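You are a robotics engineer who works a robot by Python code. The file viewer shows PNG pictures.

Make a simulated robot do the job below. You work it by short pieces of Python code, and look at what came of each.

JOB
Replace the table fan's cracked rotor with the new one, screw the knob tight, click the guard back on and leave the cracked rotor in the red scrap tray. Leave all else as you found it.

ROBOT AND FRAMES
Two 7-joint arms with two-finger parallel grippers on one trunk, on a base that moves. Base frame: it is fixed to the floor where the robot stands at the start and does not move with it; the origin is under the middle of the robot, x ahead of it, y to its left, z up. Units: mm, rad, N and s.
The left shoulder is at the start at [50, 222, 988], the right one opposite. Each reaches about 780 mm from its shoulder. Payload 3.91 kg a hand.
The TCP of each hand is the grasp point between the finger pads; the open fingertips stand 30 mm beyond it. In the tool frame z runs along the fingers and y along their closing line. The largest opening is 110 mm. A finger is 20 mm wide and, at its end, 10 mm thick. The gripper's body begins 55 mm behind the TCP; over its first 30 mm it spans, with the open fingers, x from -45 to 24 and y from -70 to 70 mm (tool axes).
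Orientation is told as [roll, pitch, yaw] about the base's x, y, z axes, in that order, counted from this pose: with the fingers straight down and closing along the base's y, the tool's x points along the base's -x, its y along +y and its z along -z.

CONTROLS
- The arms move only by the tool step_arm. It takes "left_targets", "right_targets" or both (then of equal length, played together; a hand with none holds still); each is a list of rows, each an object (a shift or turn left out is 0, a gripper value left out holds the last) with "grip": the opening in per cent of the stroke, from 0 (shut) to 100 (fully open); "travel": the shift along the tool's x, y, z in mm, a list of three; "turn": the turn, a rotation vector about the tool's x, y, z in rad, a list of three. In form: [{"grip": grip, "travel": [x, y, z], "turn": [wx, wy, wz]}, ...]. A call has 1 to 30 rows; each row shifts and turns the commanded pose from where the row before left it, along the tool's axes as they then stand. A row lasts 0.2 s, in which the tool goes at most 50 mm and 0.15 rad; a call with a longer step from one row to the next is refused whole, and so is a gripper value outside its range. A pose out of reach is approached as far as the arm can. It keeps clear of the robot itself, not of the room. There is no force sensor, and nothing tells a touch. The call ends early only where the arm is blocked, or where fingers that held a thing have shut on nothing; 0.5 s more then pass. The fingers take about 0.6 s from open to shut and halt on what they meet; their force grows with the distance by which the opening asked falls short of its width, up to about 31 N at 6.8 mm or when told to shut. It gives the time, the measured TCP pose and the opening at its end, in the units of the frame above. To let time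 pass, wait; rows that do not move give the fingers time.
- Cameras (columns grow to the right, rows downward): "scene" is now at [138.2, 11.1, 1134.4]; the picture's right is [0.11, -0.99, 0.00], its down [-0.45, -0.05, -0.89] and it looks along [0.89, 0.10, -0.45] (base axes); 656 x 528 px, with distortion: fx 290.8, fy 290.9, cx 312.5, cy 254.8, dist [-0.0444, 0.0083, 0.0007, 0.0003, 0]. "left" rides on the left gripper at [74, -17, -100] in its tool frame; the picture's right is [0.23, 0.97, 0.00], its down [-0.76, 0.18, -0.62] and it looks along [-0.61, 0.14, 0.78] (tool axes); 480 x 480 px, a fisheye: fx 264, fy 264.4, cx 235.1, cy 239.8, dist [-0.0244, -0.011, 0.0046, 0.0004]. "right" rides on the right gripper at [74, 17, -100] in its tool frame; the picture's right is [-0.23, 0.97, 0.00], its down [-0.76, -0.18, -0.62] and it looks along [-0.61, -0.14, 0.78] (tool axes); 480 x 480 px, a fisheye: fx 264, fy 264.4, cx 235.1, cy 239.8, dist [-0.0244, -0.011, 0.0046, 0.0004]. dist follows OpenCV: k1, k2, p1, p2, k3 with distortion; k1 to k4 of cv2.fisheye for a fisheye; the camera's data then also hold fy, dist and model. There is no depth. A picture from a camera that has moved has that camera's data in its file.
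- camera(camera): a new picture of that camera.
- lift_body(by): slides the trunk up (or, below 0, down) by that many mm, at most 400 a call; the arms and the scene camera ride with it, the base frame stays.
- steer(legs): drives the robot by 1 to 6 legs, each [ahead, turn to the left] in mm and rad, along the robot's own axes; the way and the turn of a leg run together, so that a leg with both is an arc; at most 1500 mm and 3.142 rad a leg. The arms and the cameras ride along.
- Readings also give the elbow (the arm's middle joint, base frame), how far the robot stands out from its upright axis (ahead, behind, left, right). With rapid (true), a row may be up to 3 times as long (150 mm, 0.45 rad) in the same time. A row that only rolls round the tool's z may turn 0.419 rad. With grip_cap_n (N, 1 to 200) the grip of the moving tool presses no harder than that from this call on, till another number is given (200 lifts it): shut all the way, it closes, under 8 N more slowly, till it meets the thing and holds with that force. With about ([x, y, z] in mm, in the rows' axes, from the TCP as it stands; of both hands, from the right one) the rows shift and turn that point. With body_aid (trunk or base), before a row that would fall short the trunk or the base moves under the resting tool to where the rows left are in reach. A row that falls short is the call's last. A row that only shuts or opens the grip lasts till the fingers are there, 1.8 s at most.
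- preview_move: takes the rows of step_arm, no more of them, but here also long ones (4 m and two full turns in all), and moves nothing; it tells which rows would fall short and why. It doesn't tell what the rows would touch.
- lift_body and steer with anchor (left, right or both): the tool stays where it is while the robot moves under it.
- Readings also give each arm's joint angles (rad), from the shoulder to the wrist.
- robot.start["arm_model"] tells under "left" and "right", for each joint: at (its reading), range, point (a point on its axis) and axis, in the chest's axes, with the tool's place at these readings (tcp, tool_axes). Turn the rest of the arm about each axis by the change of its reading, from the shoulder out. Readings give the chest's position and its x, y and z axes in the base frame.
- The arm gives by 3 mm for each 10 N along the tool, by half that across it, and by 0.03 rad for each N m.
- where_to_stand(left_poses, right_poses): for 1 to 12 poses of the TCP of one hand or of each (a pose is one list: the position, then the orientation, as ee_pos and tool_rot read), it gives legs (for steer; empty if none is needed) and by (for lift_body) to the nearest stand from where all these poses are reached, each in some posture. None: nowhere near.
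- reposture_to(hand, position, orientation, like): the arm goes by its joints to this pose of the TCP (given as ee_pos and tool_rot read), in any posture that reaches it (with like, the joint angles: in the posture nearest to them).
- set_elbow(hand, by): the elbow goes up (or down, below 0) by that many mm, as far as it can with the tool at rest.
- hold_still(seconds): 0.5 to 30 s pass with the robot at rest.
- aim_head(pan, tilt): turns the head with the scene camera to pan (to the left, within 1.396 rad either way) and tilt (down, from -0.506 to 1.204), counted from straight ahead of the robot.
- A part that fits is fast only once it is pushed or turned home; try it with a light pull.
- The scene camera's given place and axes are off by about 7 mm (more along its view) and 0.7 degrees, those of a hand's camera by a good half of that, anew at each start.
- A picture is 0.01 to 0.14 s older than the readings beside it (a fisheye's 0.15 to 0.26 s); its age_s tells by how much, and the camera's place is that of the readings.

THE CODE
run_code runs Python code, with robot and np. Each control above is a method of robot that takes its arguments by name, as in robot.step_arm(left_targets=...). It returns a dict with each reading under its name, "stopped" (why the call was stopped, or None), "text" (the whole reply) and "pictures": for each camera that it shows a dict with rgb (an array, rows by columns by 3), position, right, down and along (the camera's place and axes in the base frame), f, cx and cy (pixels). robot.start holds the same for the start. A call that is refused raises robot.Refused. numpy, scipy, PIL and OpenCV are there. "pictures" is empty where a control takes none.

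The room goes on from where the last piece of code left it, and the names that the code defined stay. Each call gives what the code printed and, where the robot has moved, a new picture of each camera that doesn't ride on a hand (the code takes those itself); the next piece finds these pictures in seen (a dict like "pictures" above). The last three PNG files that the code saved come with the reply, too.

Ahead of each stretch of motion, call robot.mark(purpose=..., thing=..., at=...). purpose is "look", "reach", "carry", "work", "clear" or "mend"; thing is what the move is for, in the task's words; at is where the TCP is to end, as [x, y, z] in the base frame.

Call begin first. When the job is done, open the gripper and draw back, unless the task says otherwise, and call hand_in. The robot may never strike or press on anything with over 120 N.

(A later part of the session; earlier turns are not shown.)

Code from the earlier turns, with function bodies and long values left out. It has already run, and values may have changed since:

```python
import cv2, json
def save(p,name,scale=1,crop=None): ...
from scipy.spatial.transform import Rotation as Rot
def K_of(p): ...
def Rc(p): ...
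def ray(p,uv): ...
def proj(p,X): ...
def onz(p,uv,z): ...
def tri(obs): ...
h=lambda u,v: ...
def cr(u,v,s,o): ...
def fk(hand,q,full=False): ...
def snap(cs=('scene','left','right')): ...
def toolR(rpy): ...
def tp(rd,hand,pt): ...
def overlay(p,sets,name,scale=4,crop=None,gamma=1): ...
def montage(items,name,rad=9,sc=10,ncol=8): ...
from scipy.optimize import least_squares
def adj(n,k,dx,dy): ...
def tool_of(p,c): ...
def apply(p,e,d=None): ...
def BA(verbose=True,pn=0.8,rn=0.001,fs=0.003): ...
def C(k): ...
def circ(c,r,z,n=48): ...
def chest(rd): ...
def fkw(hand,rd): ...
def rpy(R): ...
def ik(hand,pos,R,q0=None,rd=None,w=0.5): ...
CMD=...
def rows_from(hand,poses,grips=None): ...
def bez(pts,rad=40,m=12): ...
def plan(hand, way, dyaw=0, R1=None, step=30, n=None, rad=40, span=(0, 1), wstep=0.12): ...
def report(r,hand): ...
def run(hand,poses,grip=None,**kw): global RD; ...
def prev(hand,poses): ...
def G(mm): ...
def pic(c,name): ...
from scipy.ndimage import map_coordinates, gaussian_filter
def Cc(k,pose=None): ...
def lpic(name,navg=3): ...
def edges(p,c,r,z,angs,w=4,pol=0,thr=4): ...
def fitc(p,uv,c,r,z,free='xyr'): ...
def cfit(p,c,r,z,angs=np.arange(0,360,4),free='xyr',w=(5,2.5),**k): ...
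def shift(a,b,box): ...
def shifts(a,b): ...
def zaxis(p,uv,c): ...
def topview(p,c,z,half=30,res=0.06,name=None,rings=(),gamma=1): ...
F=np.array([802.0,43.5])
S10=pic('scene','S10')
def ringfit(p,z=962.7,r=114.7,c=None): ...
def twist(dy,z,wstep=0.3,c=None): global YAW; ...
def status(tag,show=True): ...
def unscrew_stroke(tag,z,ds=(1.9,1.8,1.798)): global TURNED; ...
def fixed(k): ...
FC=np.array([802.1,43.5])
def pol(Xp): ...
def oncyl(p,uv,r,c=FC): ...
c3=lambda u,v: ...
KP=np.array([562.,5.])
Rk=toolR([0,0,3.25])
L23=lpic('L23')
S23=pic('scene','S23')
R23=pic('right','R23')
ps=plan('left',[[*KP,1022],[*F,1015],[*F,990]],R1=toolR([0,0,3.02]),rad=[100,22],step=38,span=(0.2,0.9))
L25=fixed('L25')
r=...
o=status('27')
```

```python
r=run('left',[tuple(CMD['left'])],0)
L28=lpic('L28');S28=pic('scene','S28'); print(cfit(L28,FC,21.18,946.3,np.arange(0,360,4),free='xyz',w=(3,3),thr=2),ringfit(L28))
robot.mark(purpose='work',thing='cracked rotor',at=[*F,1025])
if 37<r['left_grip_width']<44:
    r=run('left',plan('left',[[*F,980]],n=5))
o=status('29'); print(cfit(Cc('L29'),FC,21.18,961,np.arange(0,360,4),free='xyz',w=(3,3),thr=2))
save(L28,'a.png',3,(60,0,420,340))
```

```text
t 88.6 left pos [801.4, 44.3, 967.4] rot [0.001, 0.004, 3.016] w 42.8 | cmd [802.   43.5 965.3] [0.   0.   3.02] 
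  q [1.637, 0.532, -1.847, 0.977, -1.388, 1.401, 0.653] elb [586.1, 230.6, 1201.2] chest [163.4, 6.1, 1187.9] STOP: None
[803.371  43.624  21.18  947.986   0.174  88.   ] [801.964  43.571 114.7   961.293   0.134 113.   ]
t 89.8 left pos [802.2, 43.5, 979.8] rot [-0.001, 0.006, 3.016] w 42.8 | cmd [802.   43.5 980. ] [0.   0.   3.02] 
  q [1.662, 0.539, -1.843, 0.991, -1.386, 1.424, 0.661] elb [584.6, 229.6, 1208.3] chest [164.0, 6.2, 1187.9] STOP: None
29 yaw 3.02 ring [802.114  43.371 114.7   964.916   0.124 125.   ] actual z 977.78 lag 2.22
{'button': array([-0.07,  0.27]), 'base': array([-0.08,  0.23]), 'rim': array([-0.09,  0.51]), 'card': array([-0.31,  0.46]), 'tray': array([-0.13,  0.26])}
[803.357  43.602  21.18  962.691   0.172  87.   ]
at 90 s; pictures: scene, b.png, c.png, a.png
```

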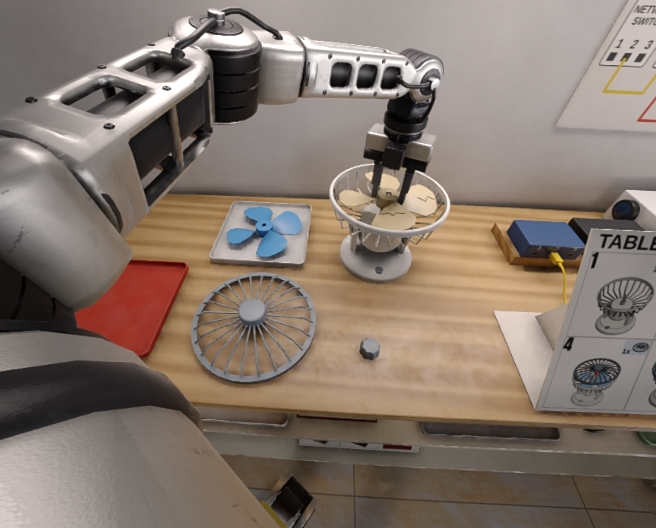

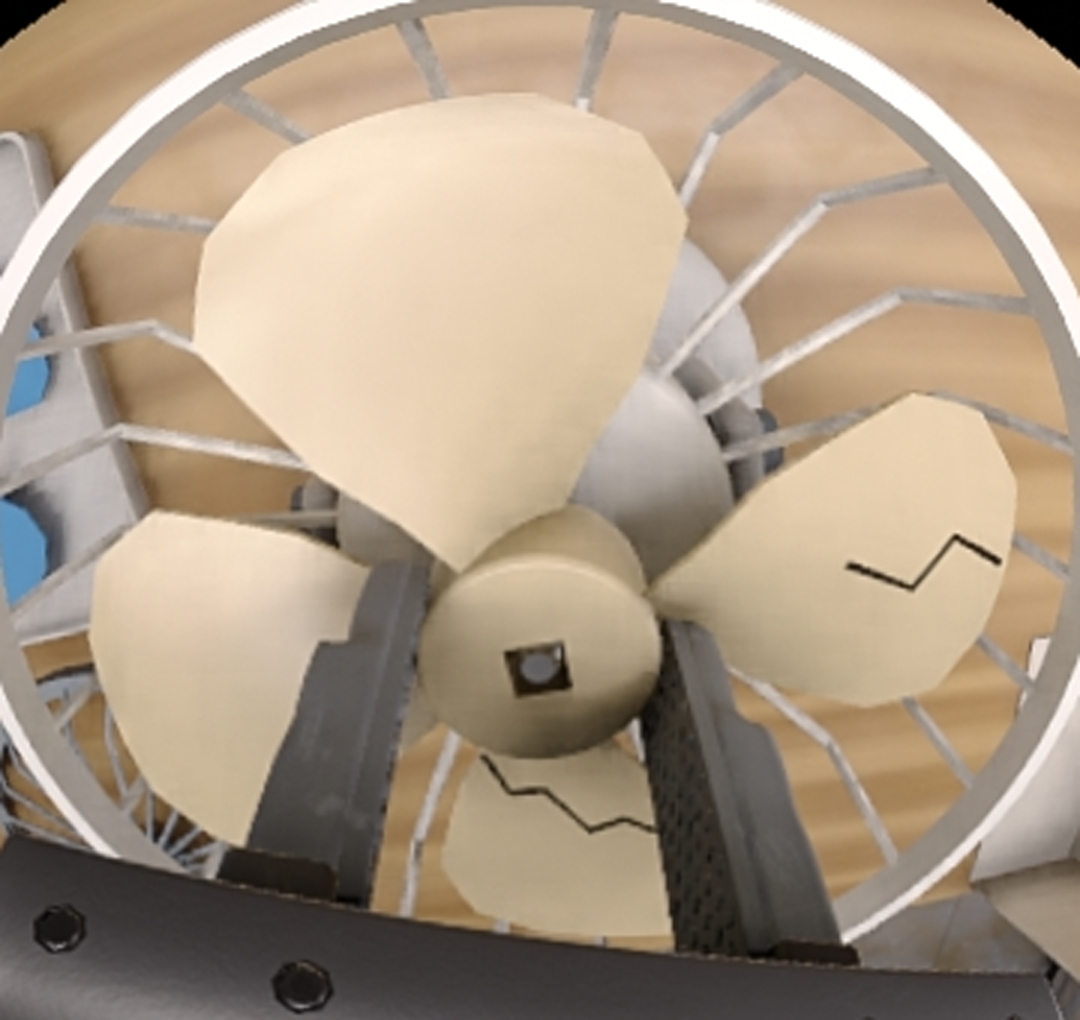

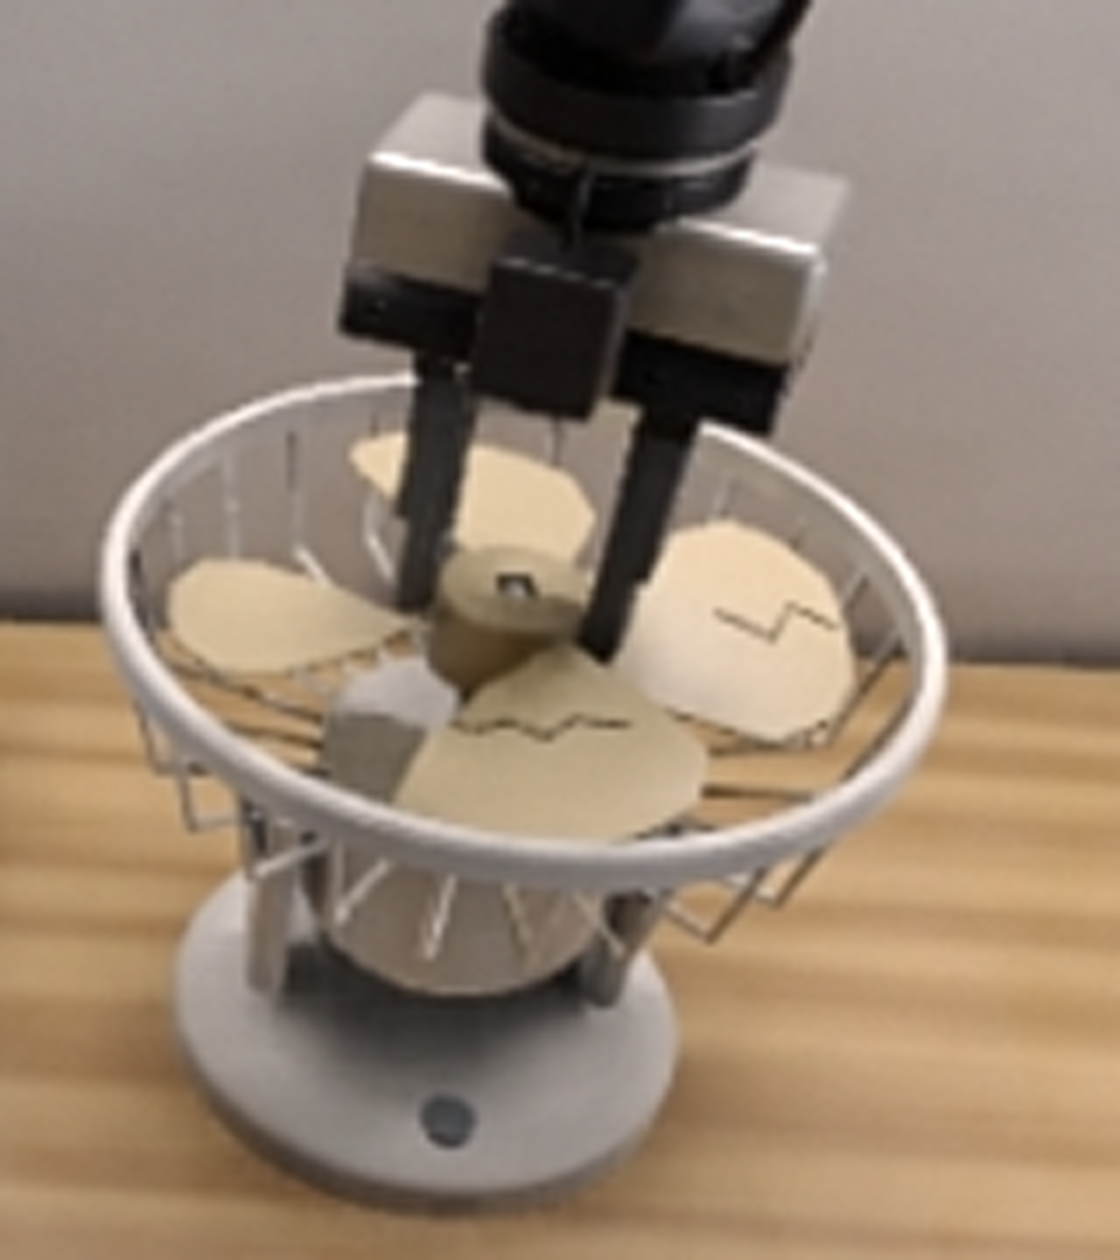

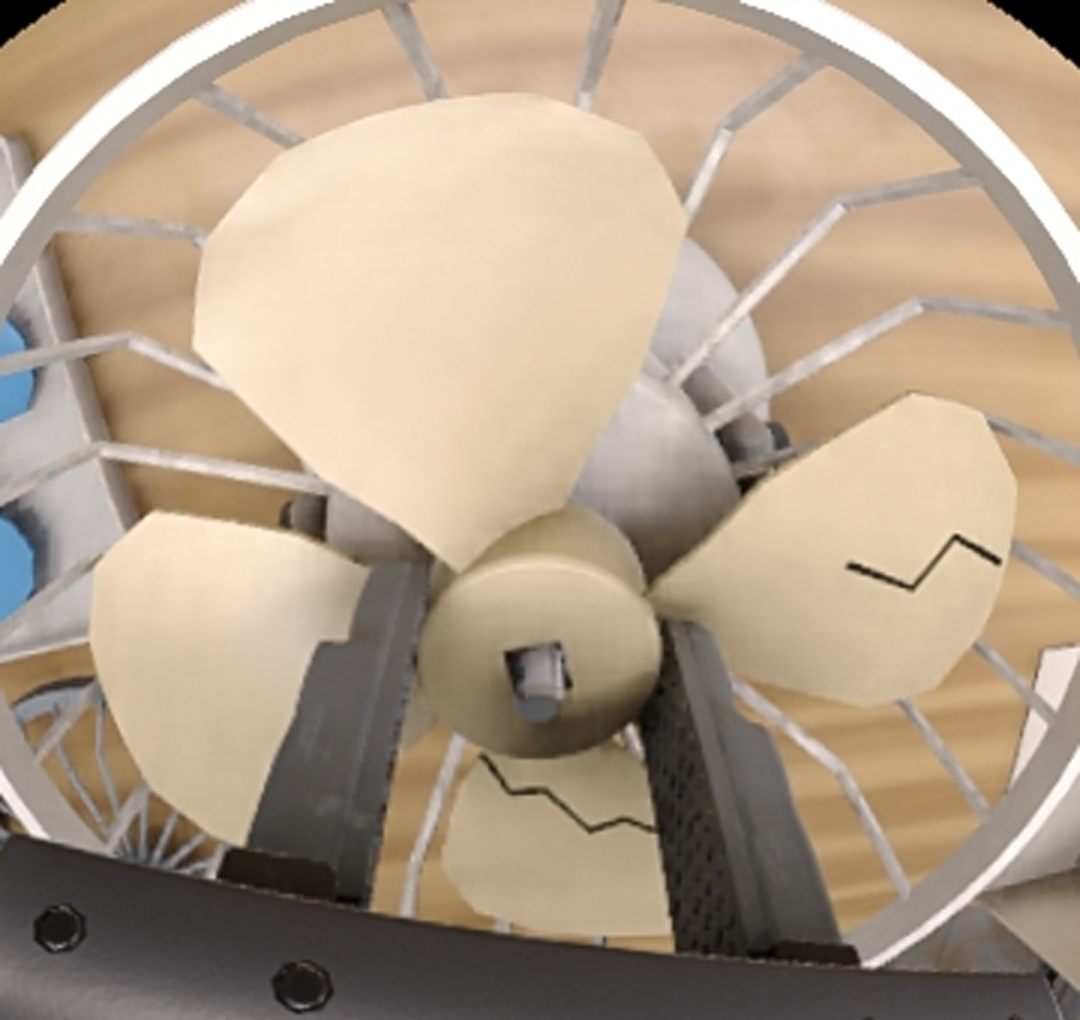

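```python
RT=np.array([482.5,517.5])
robot.mark(purpose='carry',thing='cracked rotor',at=[*RT,827])
R0_=CMD['left'][1].copy()
up=[(np.array([*F,z]),R0_) for z in (986,996,1009)]
save_cmd=CMD['left']; CMD['left']=[up[-1][0],R0_]
full=plan('left',[[*F,1040],[660,255,1035],[*RT,920],[*RT,846]],R1=toolR([0,0,3.47]),rad=[22,110,65],step=40,span=(0.1,0.85))
CMD['left']=save_cmd
ps=up+[p for p in full if p[0][2]>1020 or np.linalg.norm(p[0][:2]-F)>20]
print([ (round(np.linalg.norm(p[:2]-F)),round(p[2]-44)) for p,_ in ps])
txt=robot.preview_move(left_targets=rows_from('left',ps))['text'];print(txt)
if 'every row is in reach' in txt:
    r=run('left',ps); YAW=3.47
    L30=lpic('L30');S30=pic('scene','S30');R30=pic('right','R30'); shifts(S10,S30)
    print(cfit(L30,RT+[1,.5],21.18,828.7,np.arange(0,360,4),free='xyz',w=(3,3),thr=2))
    save(L30,'a.png',2);save(S30,'b.png',7,(315,120,465,290))
    topview(L30,RT,795,150,0.3,name='c.png',rings=(93,))
```

```text
[(0, 942), (0, 952), (0, 965), (1, 984), (20, 996), (54, 995), (93, 994), (133, 993), (173, 992), (213, 988), (252, 982), (291, 974), (330, 963), (368, 950), (405, 936), (443, 923), (480, 909), (518, 895), (550, 873), (567, 844), (571, 821), (572, 807), (572, 802)]
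every row is in reach
t 94.9 left pos [482.2, 518.6, 845.6] rot [0.001, 0.001, -2.811] w 42.8 | cmd [482.5 517.5 846. ] [ 0.     0.    -2.813] 
  q [1.932, 2.314, -2.143, 1.756, -1.869, 1.326, 0.236] elb [209.1, 471.0, 1112.5] chest [164.4, 5.4, 1187.4] STOP: None
{'button': array([ 0.13, -0.38]), 'base': array([ 0.15, -0.35]), 'rim': array([-0.7 , -0.33]), 'card': array([ 0.24, -0.15]), 'tray': array([ 0.04, -0.25])}
[483.77  518.378  21.18  828.99    0.176  89.   ]
at 95 s; pictures: scene, a.png, b.png, c.png
```

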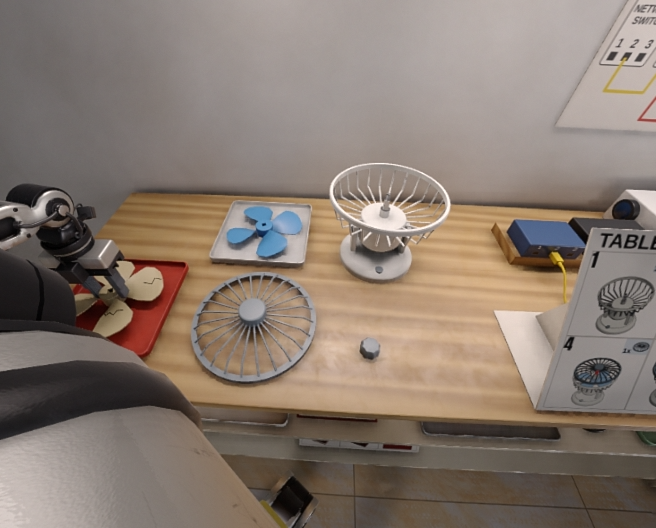

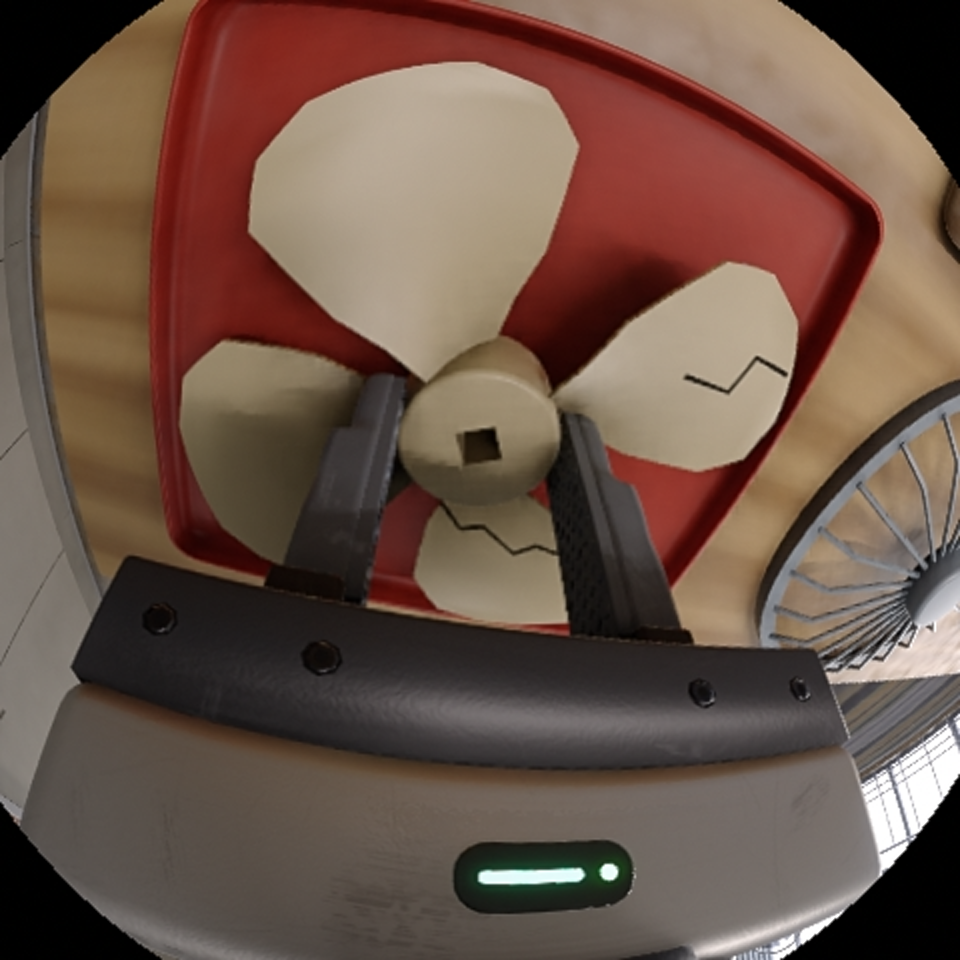

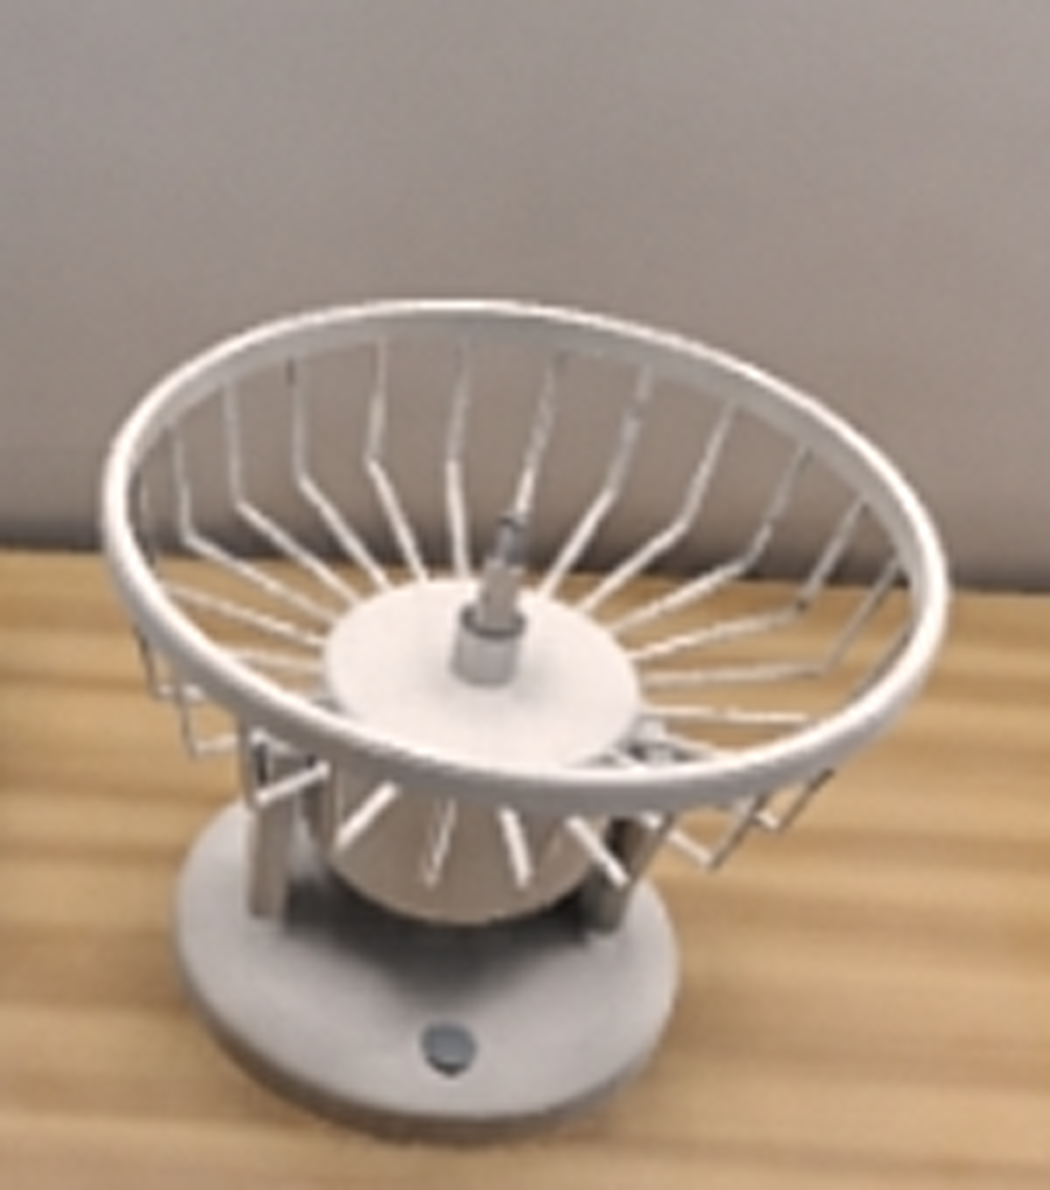

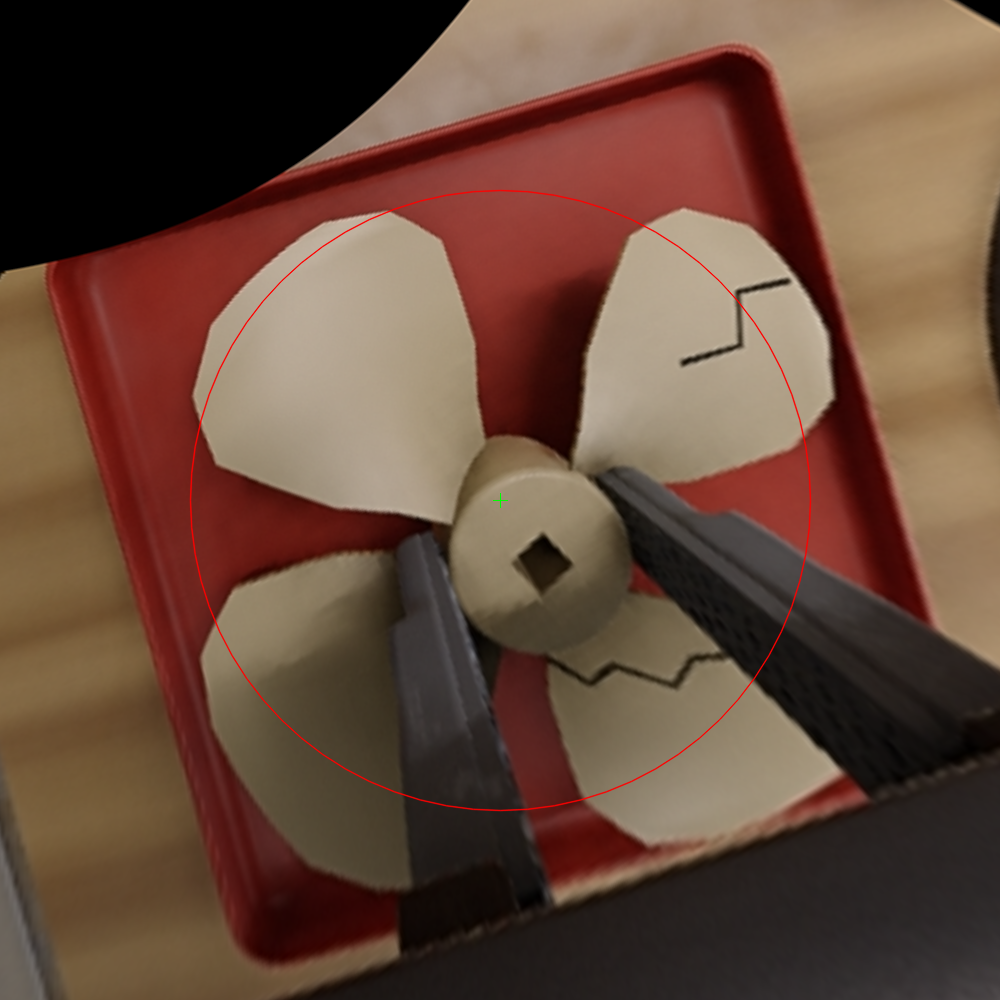

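```python
R0_=CMD['left'][1].copy()
r=run('left',[(np.array([*RT,z]),R0_) for z in (841,834,829.5,827.3)])
L31=lpic('L31')
print(fkw('left',r)[0],cfit(L31,RT+[1,.5],21.18,810,np.arange(0,360,4),free='xyz',w=(3,3),thr=2))
robot.mark(purpose='clear',thing='cracked rotor',at=[*RT,870])
r=run('left',[tuple(CMD['left'])],G(50))
L32=lpic('L32');S32=pic('scene','S32')
print(fkw('left',r)[0],cfit(L32,RT+[1,.5],21.18,810,np.arange(0,360,4),free='xyz',w=(5,3),thr=2))
save(L31,'a.png',2);save(L32,'b.png',2)
```

```text
t 95.9 left pos [482.0, 517.9, 827.9] rot [0.001, -0.001, -2.811] w 42.8 | cmd [482.5 517.5 827.3] [ 0.     0.    -2.813] 
  q [1.95, 2.3, -2.208, 1.721, -1.881, 1.274, 0.234] elb [211.3, 469.0, 1104.8] chest [164.3, 5.3, 1187.5] STOP: None
[482.974 517.783 828.082] [483.791 518.394  21.18  810.352   0.147  90.   ]
t 96.4 left pos [482.1, 517.9, 827.9] rot [0.001, -0.001, -2.811] w 49.7 | cmd [482.5 517.5 827.3] [ 0.     0.    -2.813] 
  q [1.95, 2.3, -2.208, 1.723, -1.881, 1.274, 0.234] elb [211.3, 469.0, 1104.8] chest [164.4, 5.3, 1187.5] STOP: None
[483.292 517.056 828.181] [483.783 518.287  21.18  810.446   0.137  86.   ]
at 96 s; pictures: scene, a.png, b.png
```

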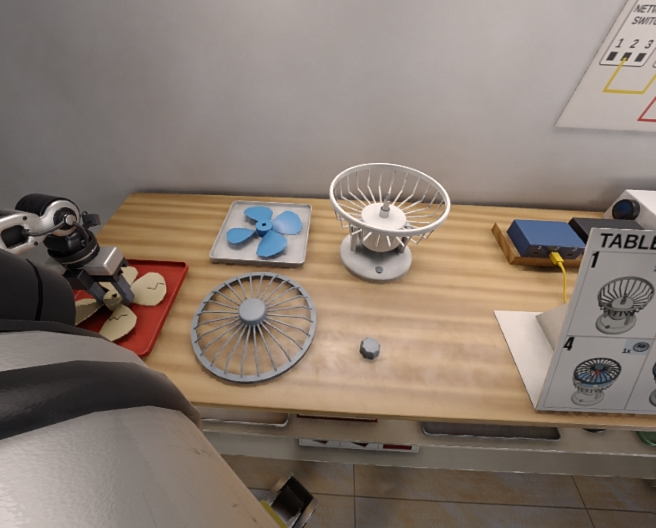

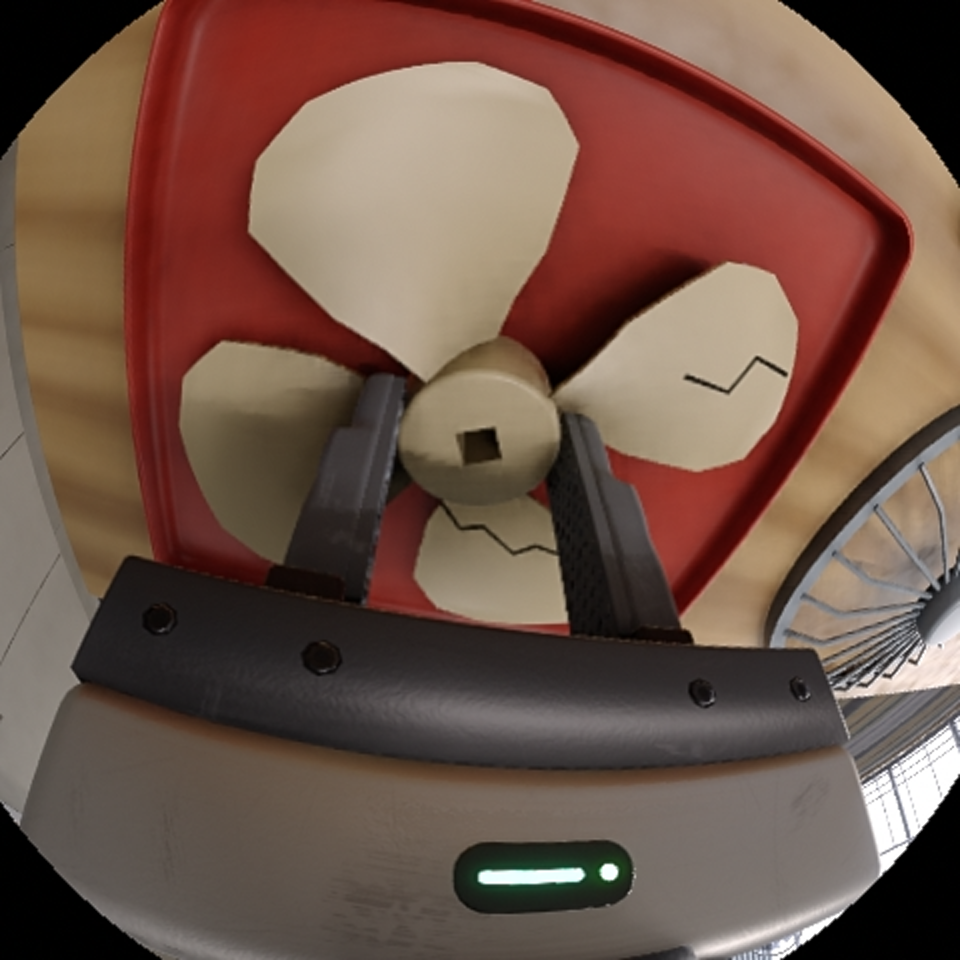

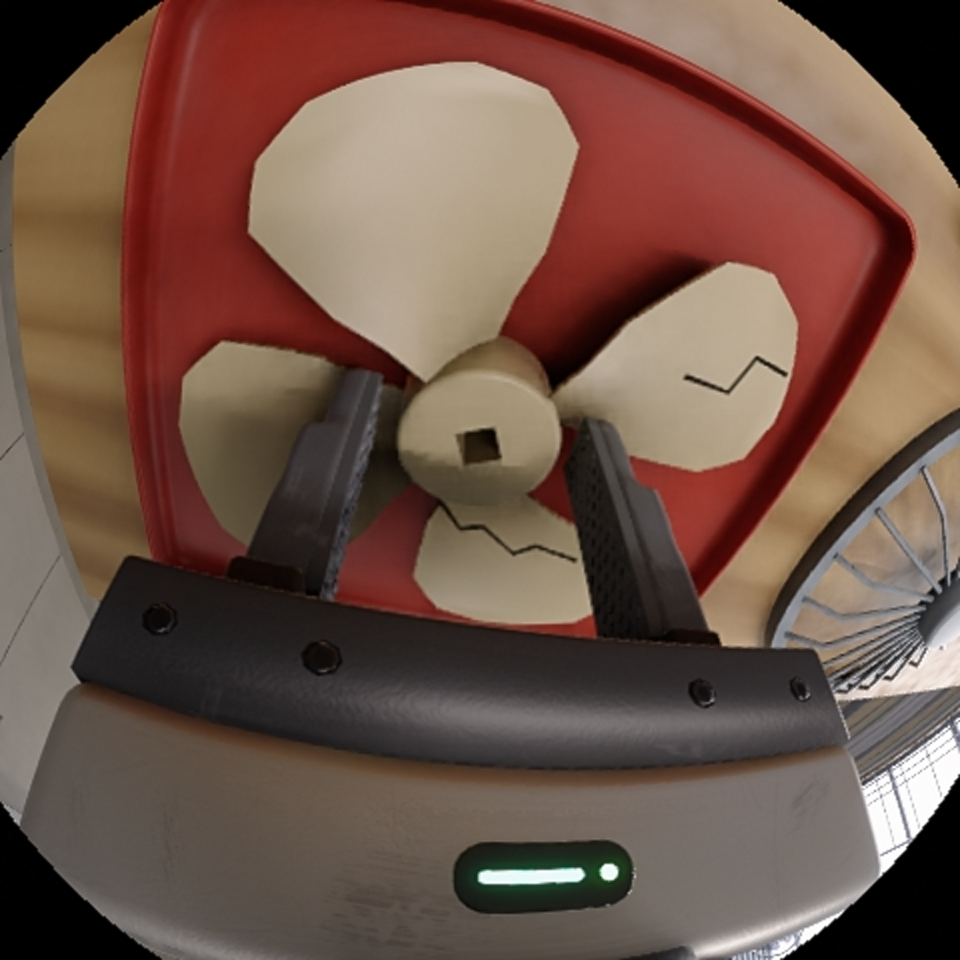

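```python
HP=np.array([788.0,328.0])
robot.mark(purpose='reach',thing='new rotor',at=[*HP,827.5])
ps=plan('left',[[*RT,885],[*HP,885],[*HP,852]],R1=toolR([0,0,3.45]),rad=[36,32],step=40)
ps.append(ps[-1])
print([(round(np.linalg.norm(p[:2]-RT)),round(p[2]-30)) for p,_ in ps])
txt=robot.preview_move(left_targets=rows_from('left',ps))['text'];print(txt)
if 'every row is in reach' in txt:
    r=run('left',ps,[None]*4+[G(54)]*(len(ps)-5)+[None]); YAW=3.45
    L33=lpic('L33');S33=pic('scene','S33')
    print(fkw('left',r)[0],cfit(L33,HP,21.18,809,np.arange(0,360,4),free='xyr',w=(6,3),thr=2))
    save(L33,'a.png',2); topview(L33,HP,809,30,name='b.png',rings=(21.2,))
```

```text
[(0, 804), (0, 824), (17, 851), (54, 855), (92, 855), (130, 855), (168, 855), (206, 855), (244, 855), (282, 855), (320, 855), (351, 847), (359, 829), (360, 822), (360, 822)]
every row is in reach
t 99.8 left pos [787.8, 328.9, 853.4] rot [-0.004, 0.001, -2.834] w 53.9 | cmd [788. 328. 852.] [ 0.     0.    -2.833] 
  q [1.524, 1.028, -2.107, 0.976, -1.246, 1.086, 0.538] elb [533.4, 366.6, 1172.1] chest [163.8, 5.9, 1187.7] STOP: None
[787.013 328.782 851.445] [785.643 328.049  21.382 809.      0.4    86.   ]
at 100 s; pictures: scene, a.png, b.png
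```

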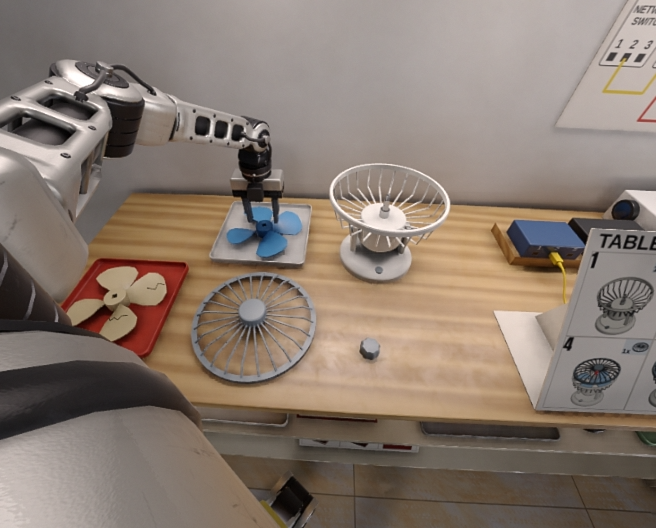

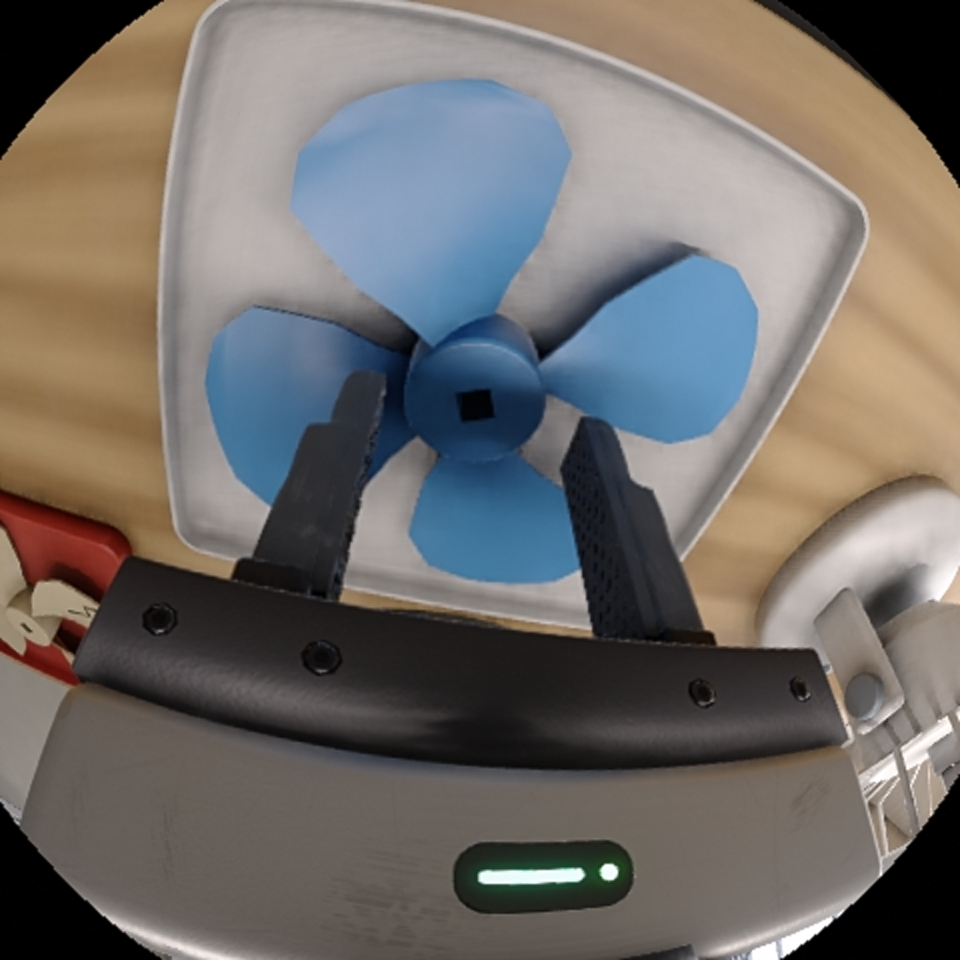

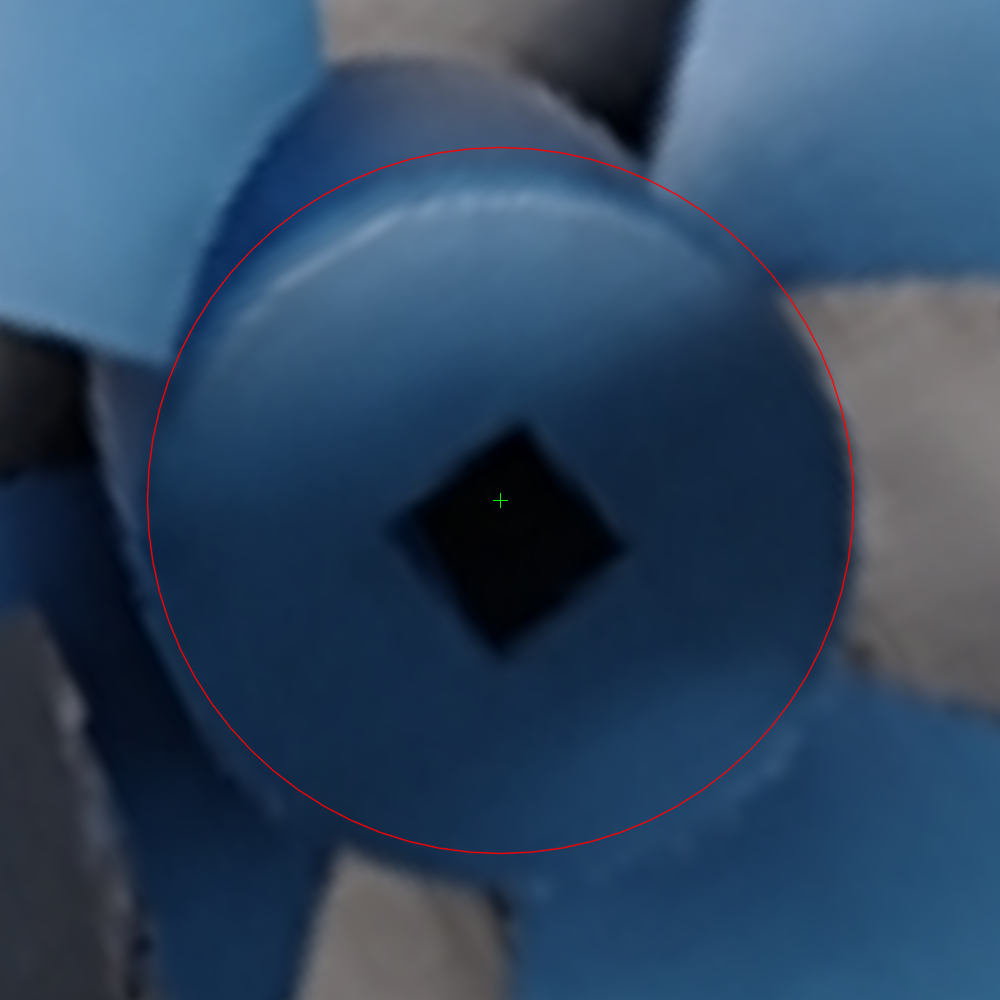

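```python
def inhand_mask(w):
    m=np.zeros((480,480),np.uint8); p=Cc('L33',(np.zeros(3),np.eye(3)))
    for s in (-1,1):
        pts=[[x,s*(w/2+t),z] for x in (-11.5,11.5) for (z,ts) in [(32,(-1.5,12)),(8,(-1.5,17)),(-25,(-1.5,20)),(-55,(-1.5,24))] for t in ts]
        cv2.fillConvexPoly(m,cv2.convexHull(proj(p,np.array(pts,float)).round().astype(np.int32)),1)
    cv2.fillPoly(m,[np.array([[30,330],[60,272],[240,305],[415,320],[430,370],[430,480],[0,480]])],1)
    return m
def toR(Xw): return (np.array(Xw)-[*FC,948])@Rot.from_euler('z',16,degrees=True).as_matrix()
out25=[(472,510),(430,474),(350,420),(255,308),(264,218),(330,152),(410,122),(495,109),(550,112),(637,143),(676,216),(648,310),(605,390),(567,462)]
V0=[]
for uv in out25:
    z=935
    for it in range(8):
        q=toR(onz(L25,c3(*uv),z)); z=935+11*np.clip(np.degrees(np.arctan2(q[1],q[0]))/30,-1.05,1.05)
    V0.append(q)
V0=np.array(V0)
Q4=[Rot.from_euler('z',90*k,degrees=True).as_matrix() for k in range(4)]
SEG=np.array([(k,i,t) for k in range(4) for i in range(len(V0)-1) for t in (0.15,0.38,0.62,0.85)])
def mpts(V,dt=0):
    i=SEG[:,1].astype(int);t=SEG[:,2:3]+dt;Pm=V[i]*(1-t)+V[i+1]*t
    return np.einsum('nij,nj->ni',np.array(Q4)[SEG[:,0].astype(int)],Pm)
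def place(Pm,pose): return Pm@(Rot.from_rotvec([pose[3],pose[4],0])*Rot.from_euler('z',pose[5])).as_matrix().T+pose[:3]
def search(p,u0,u1,w,mask,thr=1.5):
    im=gaussian_filter(p['rgb'].astype(float),(0.5,0.5,0)); tg=u1-u0; n=np.c_[tg[:,1],-tg[:,0]]; n/=np.linalg.norm(n,axis=1)[:,None]
    s=np.arange(-w,w+.01,.1); uv=u0[:,None]+s[None,:,None]*n[:,None]
    pr=np.array([map_coordinates(im[...,k],[uv[...,1],uv[...,0]],order=1) for k in range(3)])
    m=np.linalg.norm(np.gradient(gaussian_filter(pr,(0,0,5),mode='nearest'),.1,axis=2),axis=0)/1.73
    i=m.argmax(1); ok=(m.max(1)>thr)&(i>3)&(i<len(s)-4)
    ui=np.clip(u0.round().astype(int),0,np.array(im.shape[1::-1])-1)
    if mask is not None: ok&=mask[ui[:,1],ui[:,0]]==0
    return uv[np.arange(len(i)),i],n,ok
def hubmask(p,pose,m,top=0):
    m=m.copy(); pts=np.r_[circ([0,0],23,top+1),circ([0,0],22,-24)]
    cv2.fillConvexPoly(m,cv2.convexHull(proj(p,place(pts,pose)).round().astype(np.int32)),1); return m
NOM=np.array([*FC,948,0,0,np.radians(16)])
def rfit(p,pose,wd,V,ws=(6,4,2.5,2),top=0,free=(0,1,2,3,4,5)):
    pose=np.array(pose,float); free=list(free)
    for w in ws:
        e,n,ok=search(p,proj(p,place(mpts(V),pose)),proj(p,place(mpts(V,.02),pose)),w,hubmask(p,pose,inhand_mask(wd),top))
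        def f(x):
            q=pose.copy();q[free]=x; return ((proj(p,place(mpts(V),q))-e)*n).sum(1)[ok]
        s=least_squares(f,pose[free],loss='cauchy',f_scale=w/5,x_scale=np.array([1,1,1,.01,.01,.01])[free]); pose[free]=s.x
    return pose,np.median(np.abs(s.fun)),ok.sum()
views=[(L25,53,0,NOM,1),(fixed('L9'),55.4,22,NOM,1),(fixed('L10'),55.4,22,NOM,1),(fixed('L13'),33.5,22,NOM,1),(fixed('L15'),33.5,22,NOM,1),(fixed('L18'),33.5,22,NOM,1),(fixed('L22_1'),33.5,32,NOM,1),(fixed('L19_0'),33.5,22,NOM,1),
       (L30,42.8,0,np.array([*RT,827.5,0,0,np.radians(18)+.45]),0),(L33,54,0,np.array([785.6,327.5,809,0,0,np.radians(41)]),0)]
V=V0.copy(); poses=[v[3].copy() for v in views]
for w in (7,5,3,2,2):
    Ed=[search(v[0],proj(v[0],place(mpts(V),q)),proj(v[0],place(mpts(V,.02),q)),w,hubmask(v[0],q,inhand_mask(v[1]),v[2])) for v,q in zip(views,poses)]
    def f(x):
        Vv=x[:V0.size].reshape(-1,3); Pq=x[V0.size:].reshape(-1,6); M=mpts(Vv); res=[(Vv-V0).ravel()/25]
        for j,(v,q,(e,n,ok)) in enumerate(zip(views,Pq,Ed)):
            res.append(((proj(v[0],place(M,q))-e)*n).sum(1)[ok])
            if v[4]: res+= [(q-NOM)/[2,2,2,.03,.03,.02 if j<3 else .3]]*4
        return np.concatenate(res)
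    s=least_squares(f,np.r_[V.ravel(),np.ravel(poses)],loss='cauchy',f_scale=w/5,x_scale='jac',max_nfev=25)
    V=s.x[:V0.size].reshape(-1,3); poses=list(s.x[V0.size:].reshape(-1,6)); print(w,np.median(np.abs(s.fun)))
def pp(q): return np.r_[q[:3],np.degrees(q[3:])].round(2)
for q in poses: print(pp(q))
print(np.c_[np.hypot(V[:,0],V[:,1]),np.degrees(np.arctan2(V[:,1],V[:,0])),V[:,2]].round(1))
HOLE=np.array([[5,5,0],[5,-5,0],[-5,-5,0],[-5,5,0.]])
overlay(L33,[place(mpts(V),poses[-1]),place(HOLE,poses[-1])],'a.png',3,(60,0,420,340))
overlay(L30,[place(HOLE,poses[-2]),place(mpts(V),poses[-2])],'b.png',3,(60,0,420,340))
overlay(L25,[place(mpts(V),poses[0]),place(HOLE,poses[0])],'c.png',3,(60,0,420,340));
```

```text
7 0.19813465269271124
5 0.15039992706548086
3 0.13242741065902575
2 0.12446244888652805
2 0.11490393001842349
[801.91  43.54 947.94  -0.22   0.13  16.09]
[801.86  43.41 947.89  -0.1   -0.33  15.54]
[802.13  43.26 948.    -0.05   0.01  16.13]
[801.97  43.45 948.02  -0.02  -0.17  15.73]
[802.18  43.49 948.04  -0.19   0.1   18.65]
[802.31  43.29 948.02   0.02   0.11  18.26]
[802.26  42.97 948.04   0.14   0.45  16.11]
[801.98  43.54 948.09   0.    -0.09  19.49]
[482.65 517.73 827.42  -0.19   0.2   43.65]
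[786.04 327.79 808.85  -0.14   0.25  39.84]
[[ 21.4  25.6  -2.6]
 [ 35.2  28.8  -1.8]
 [ 50.1  32.8  -1.9]
 [ 79.4  30.3  -1.7]
 [ 91.1  22.6  -5.6]
 [ 96.3  11.7  -7. ]
 [ 96.2   3.9  -9.5]
 [ 96.2  -3.5 -12. ]
 [ 96.2 -10.9 -14.5]
 [ 91.1 -21.7 -16.4]
 [ 79.5 -29.5 -20.5]
 [ 50.4 -31.9 -20.6]
 [ 34.4 -27.6 -20.7]
 [ 21.3 -24.4 -21. ]]
at 100 s; pictures: a.png, b.png, c.png
```

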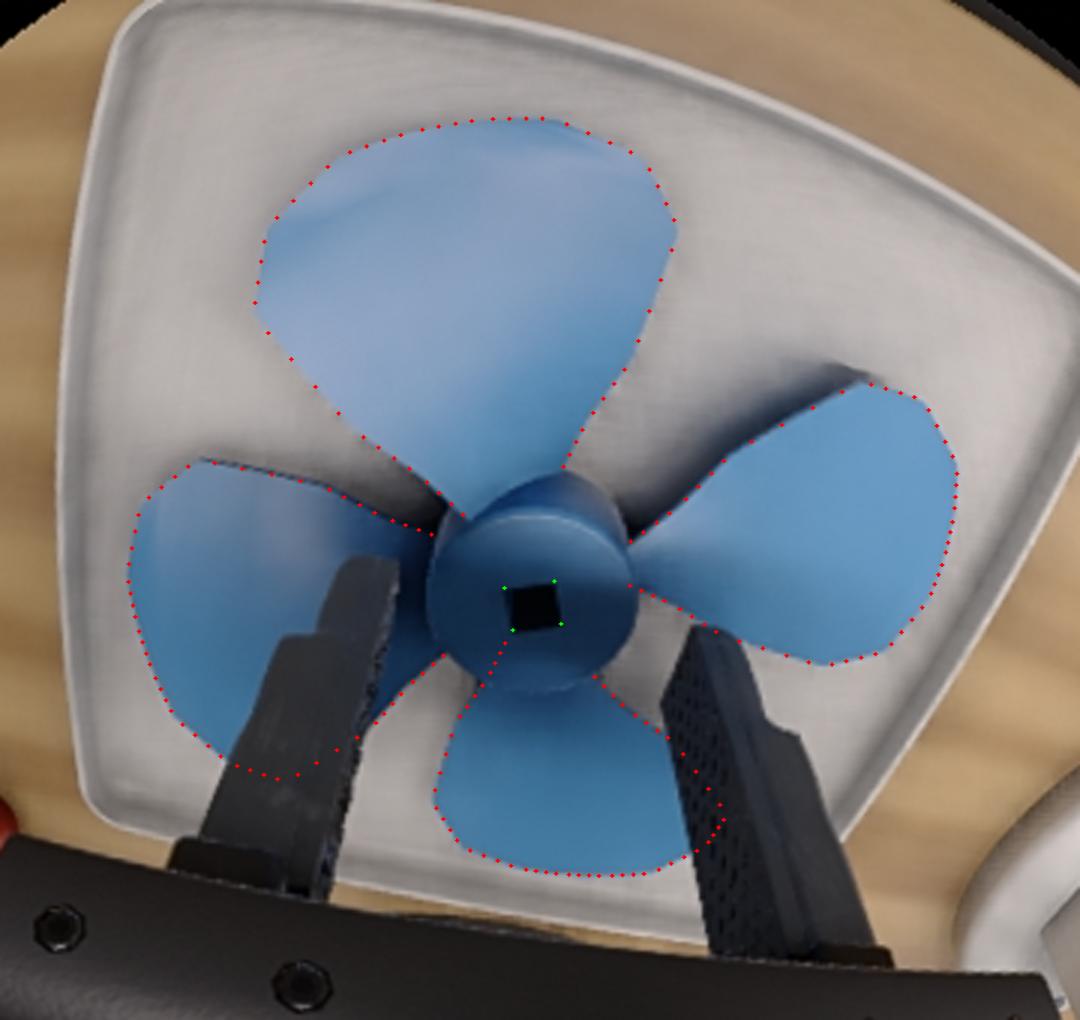

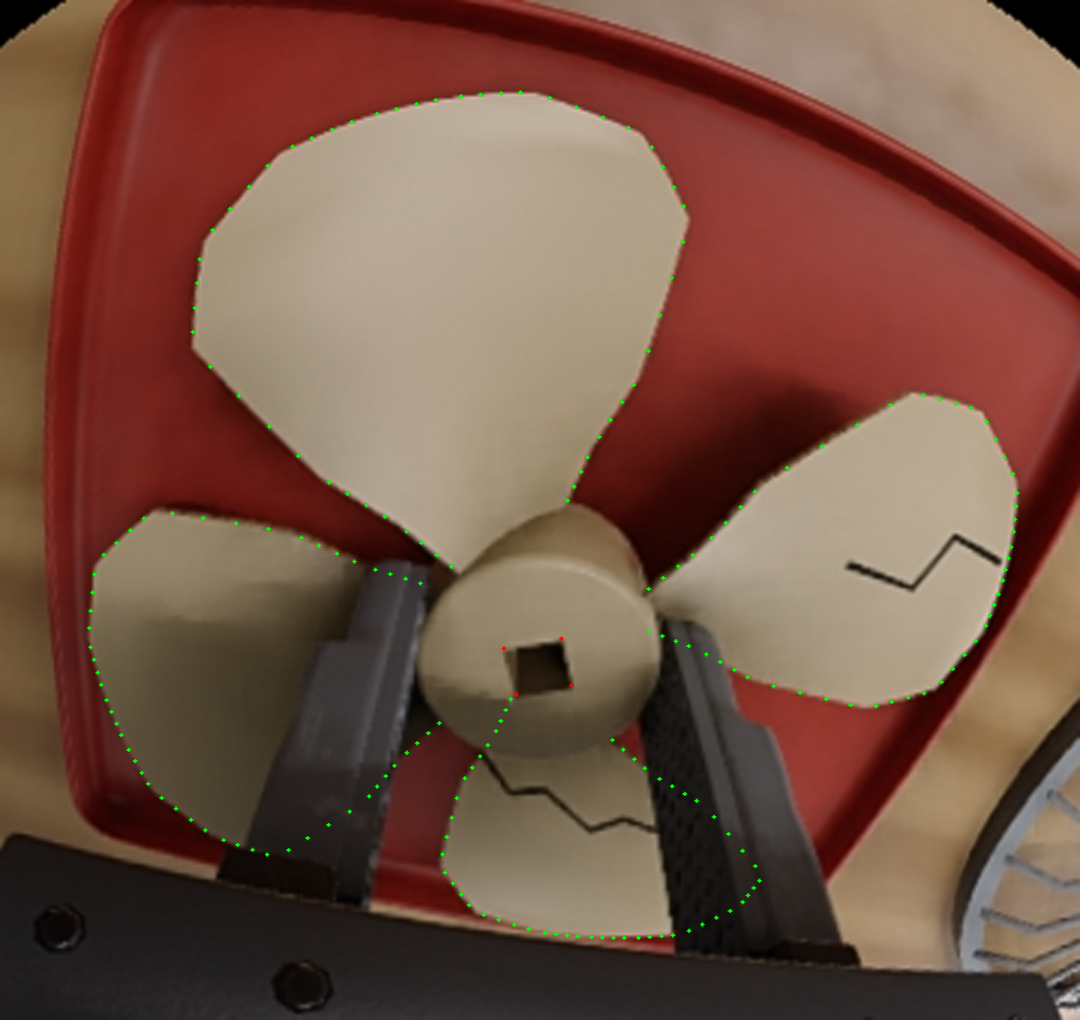

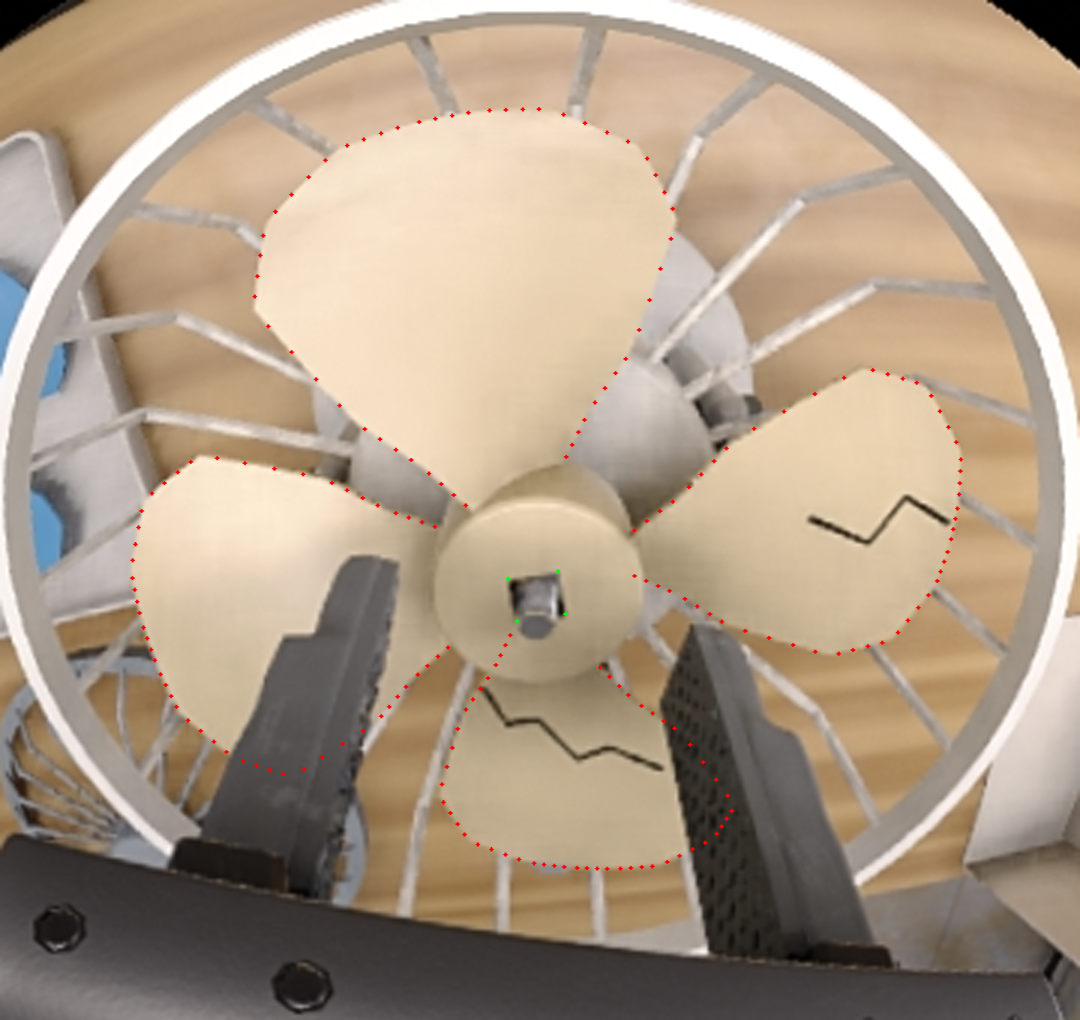

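```python
HP=np.array([786.0,327.8])
ps=plan('left',[[*HP,840],[*HP,828.2]],R1=toolR([0,0,3.40]),n=4,rad=8)
r=run('left',ps); YAW=3.40
L34=lpic('L34'); q,e,n=rfit(L34,[*HP,809,0,0,np.radians(39.84)],54,V); print(pp(q),e,n)
r=run('left',[tuple(CMD['left'])],0)
L35=lpic('L35'); q,e,n=rfit(L35,[*HP,809,0,0,np.radians(39.84)],43,V); print(pp(q),e,n)
overlay(L35,[place(mpts(V),q),place(HOLE,q)],'a.png',3,(60,0,420,340));
```

```text
t 101.1 left pos [786.0, 329.1, 828.2] rot [-0.002, 0.003, -2.88] w 53.9 | cmd [786.  327.8 828.2] [ 0.     0.    -2.883] 
  q [1.45, 0.997, -2.091, 0.925, -1.223, 1.042, 0.469] elb [534.2, 358.8, 1159.2] chest [163.7, 5.9, 1187.7] STOP: None
[786.   326.86 808.08  -0.28   0.16  39.53] 0.18928044558307283 138
t 102.0 left pos [786.2, 329.0, 828.2] rot [-0.002, 0.003, -2.88] w 42.5 | cmd [786.  327.8 828.2] [ 0.     0.    -2.883] 
  q [1.45, 0.997, -2.091, 0.925, -1.223, 1.042, 0.469] elb [534.2, 358.8, 1159.2] chest [163.8, 5.9, 1187.7] STOP: None
[785.58 327.85 808.65  -0.28   0.24  39.59] 0.17520897480984055 132
at 102 s; pictures: scene, a.png
```

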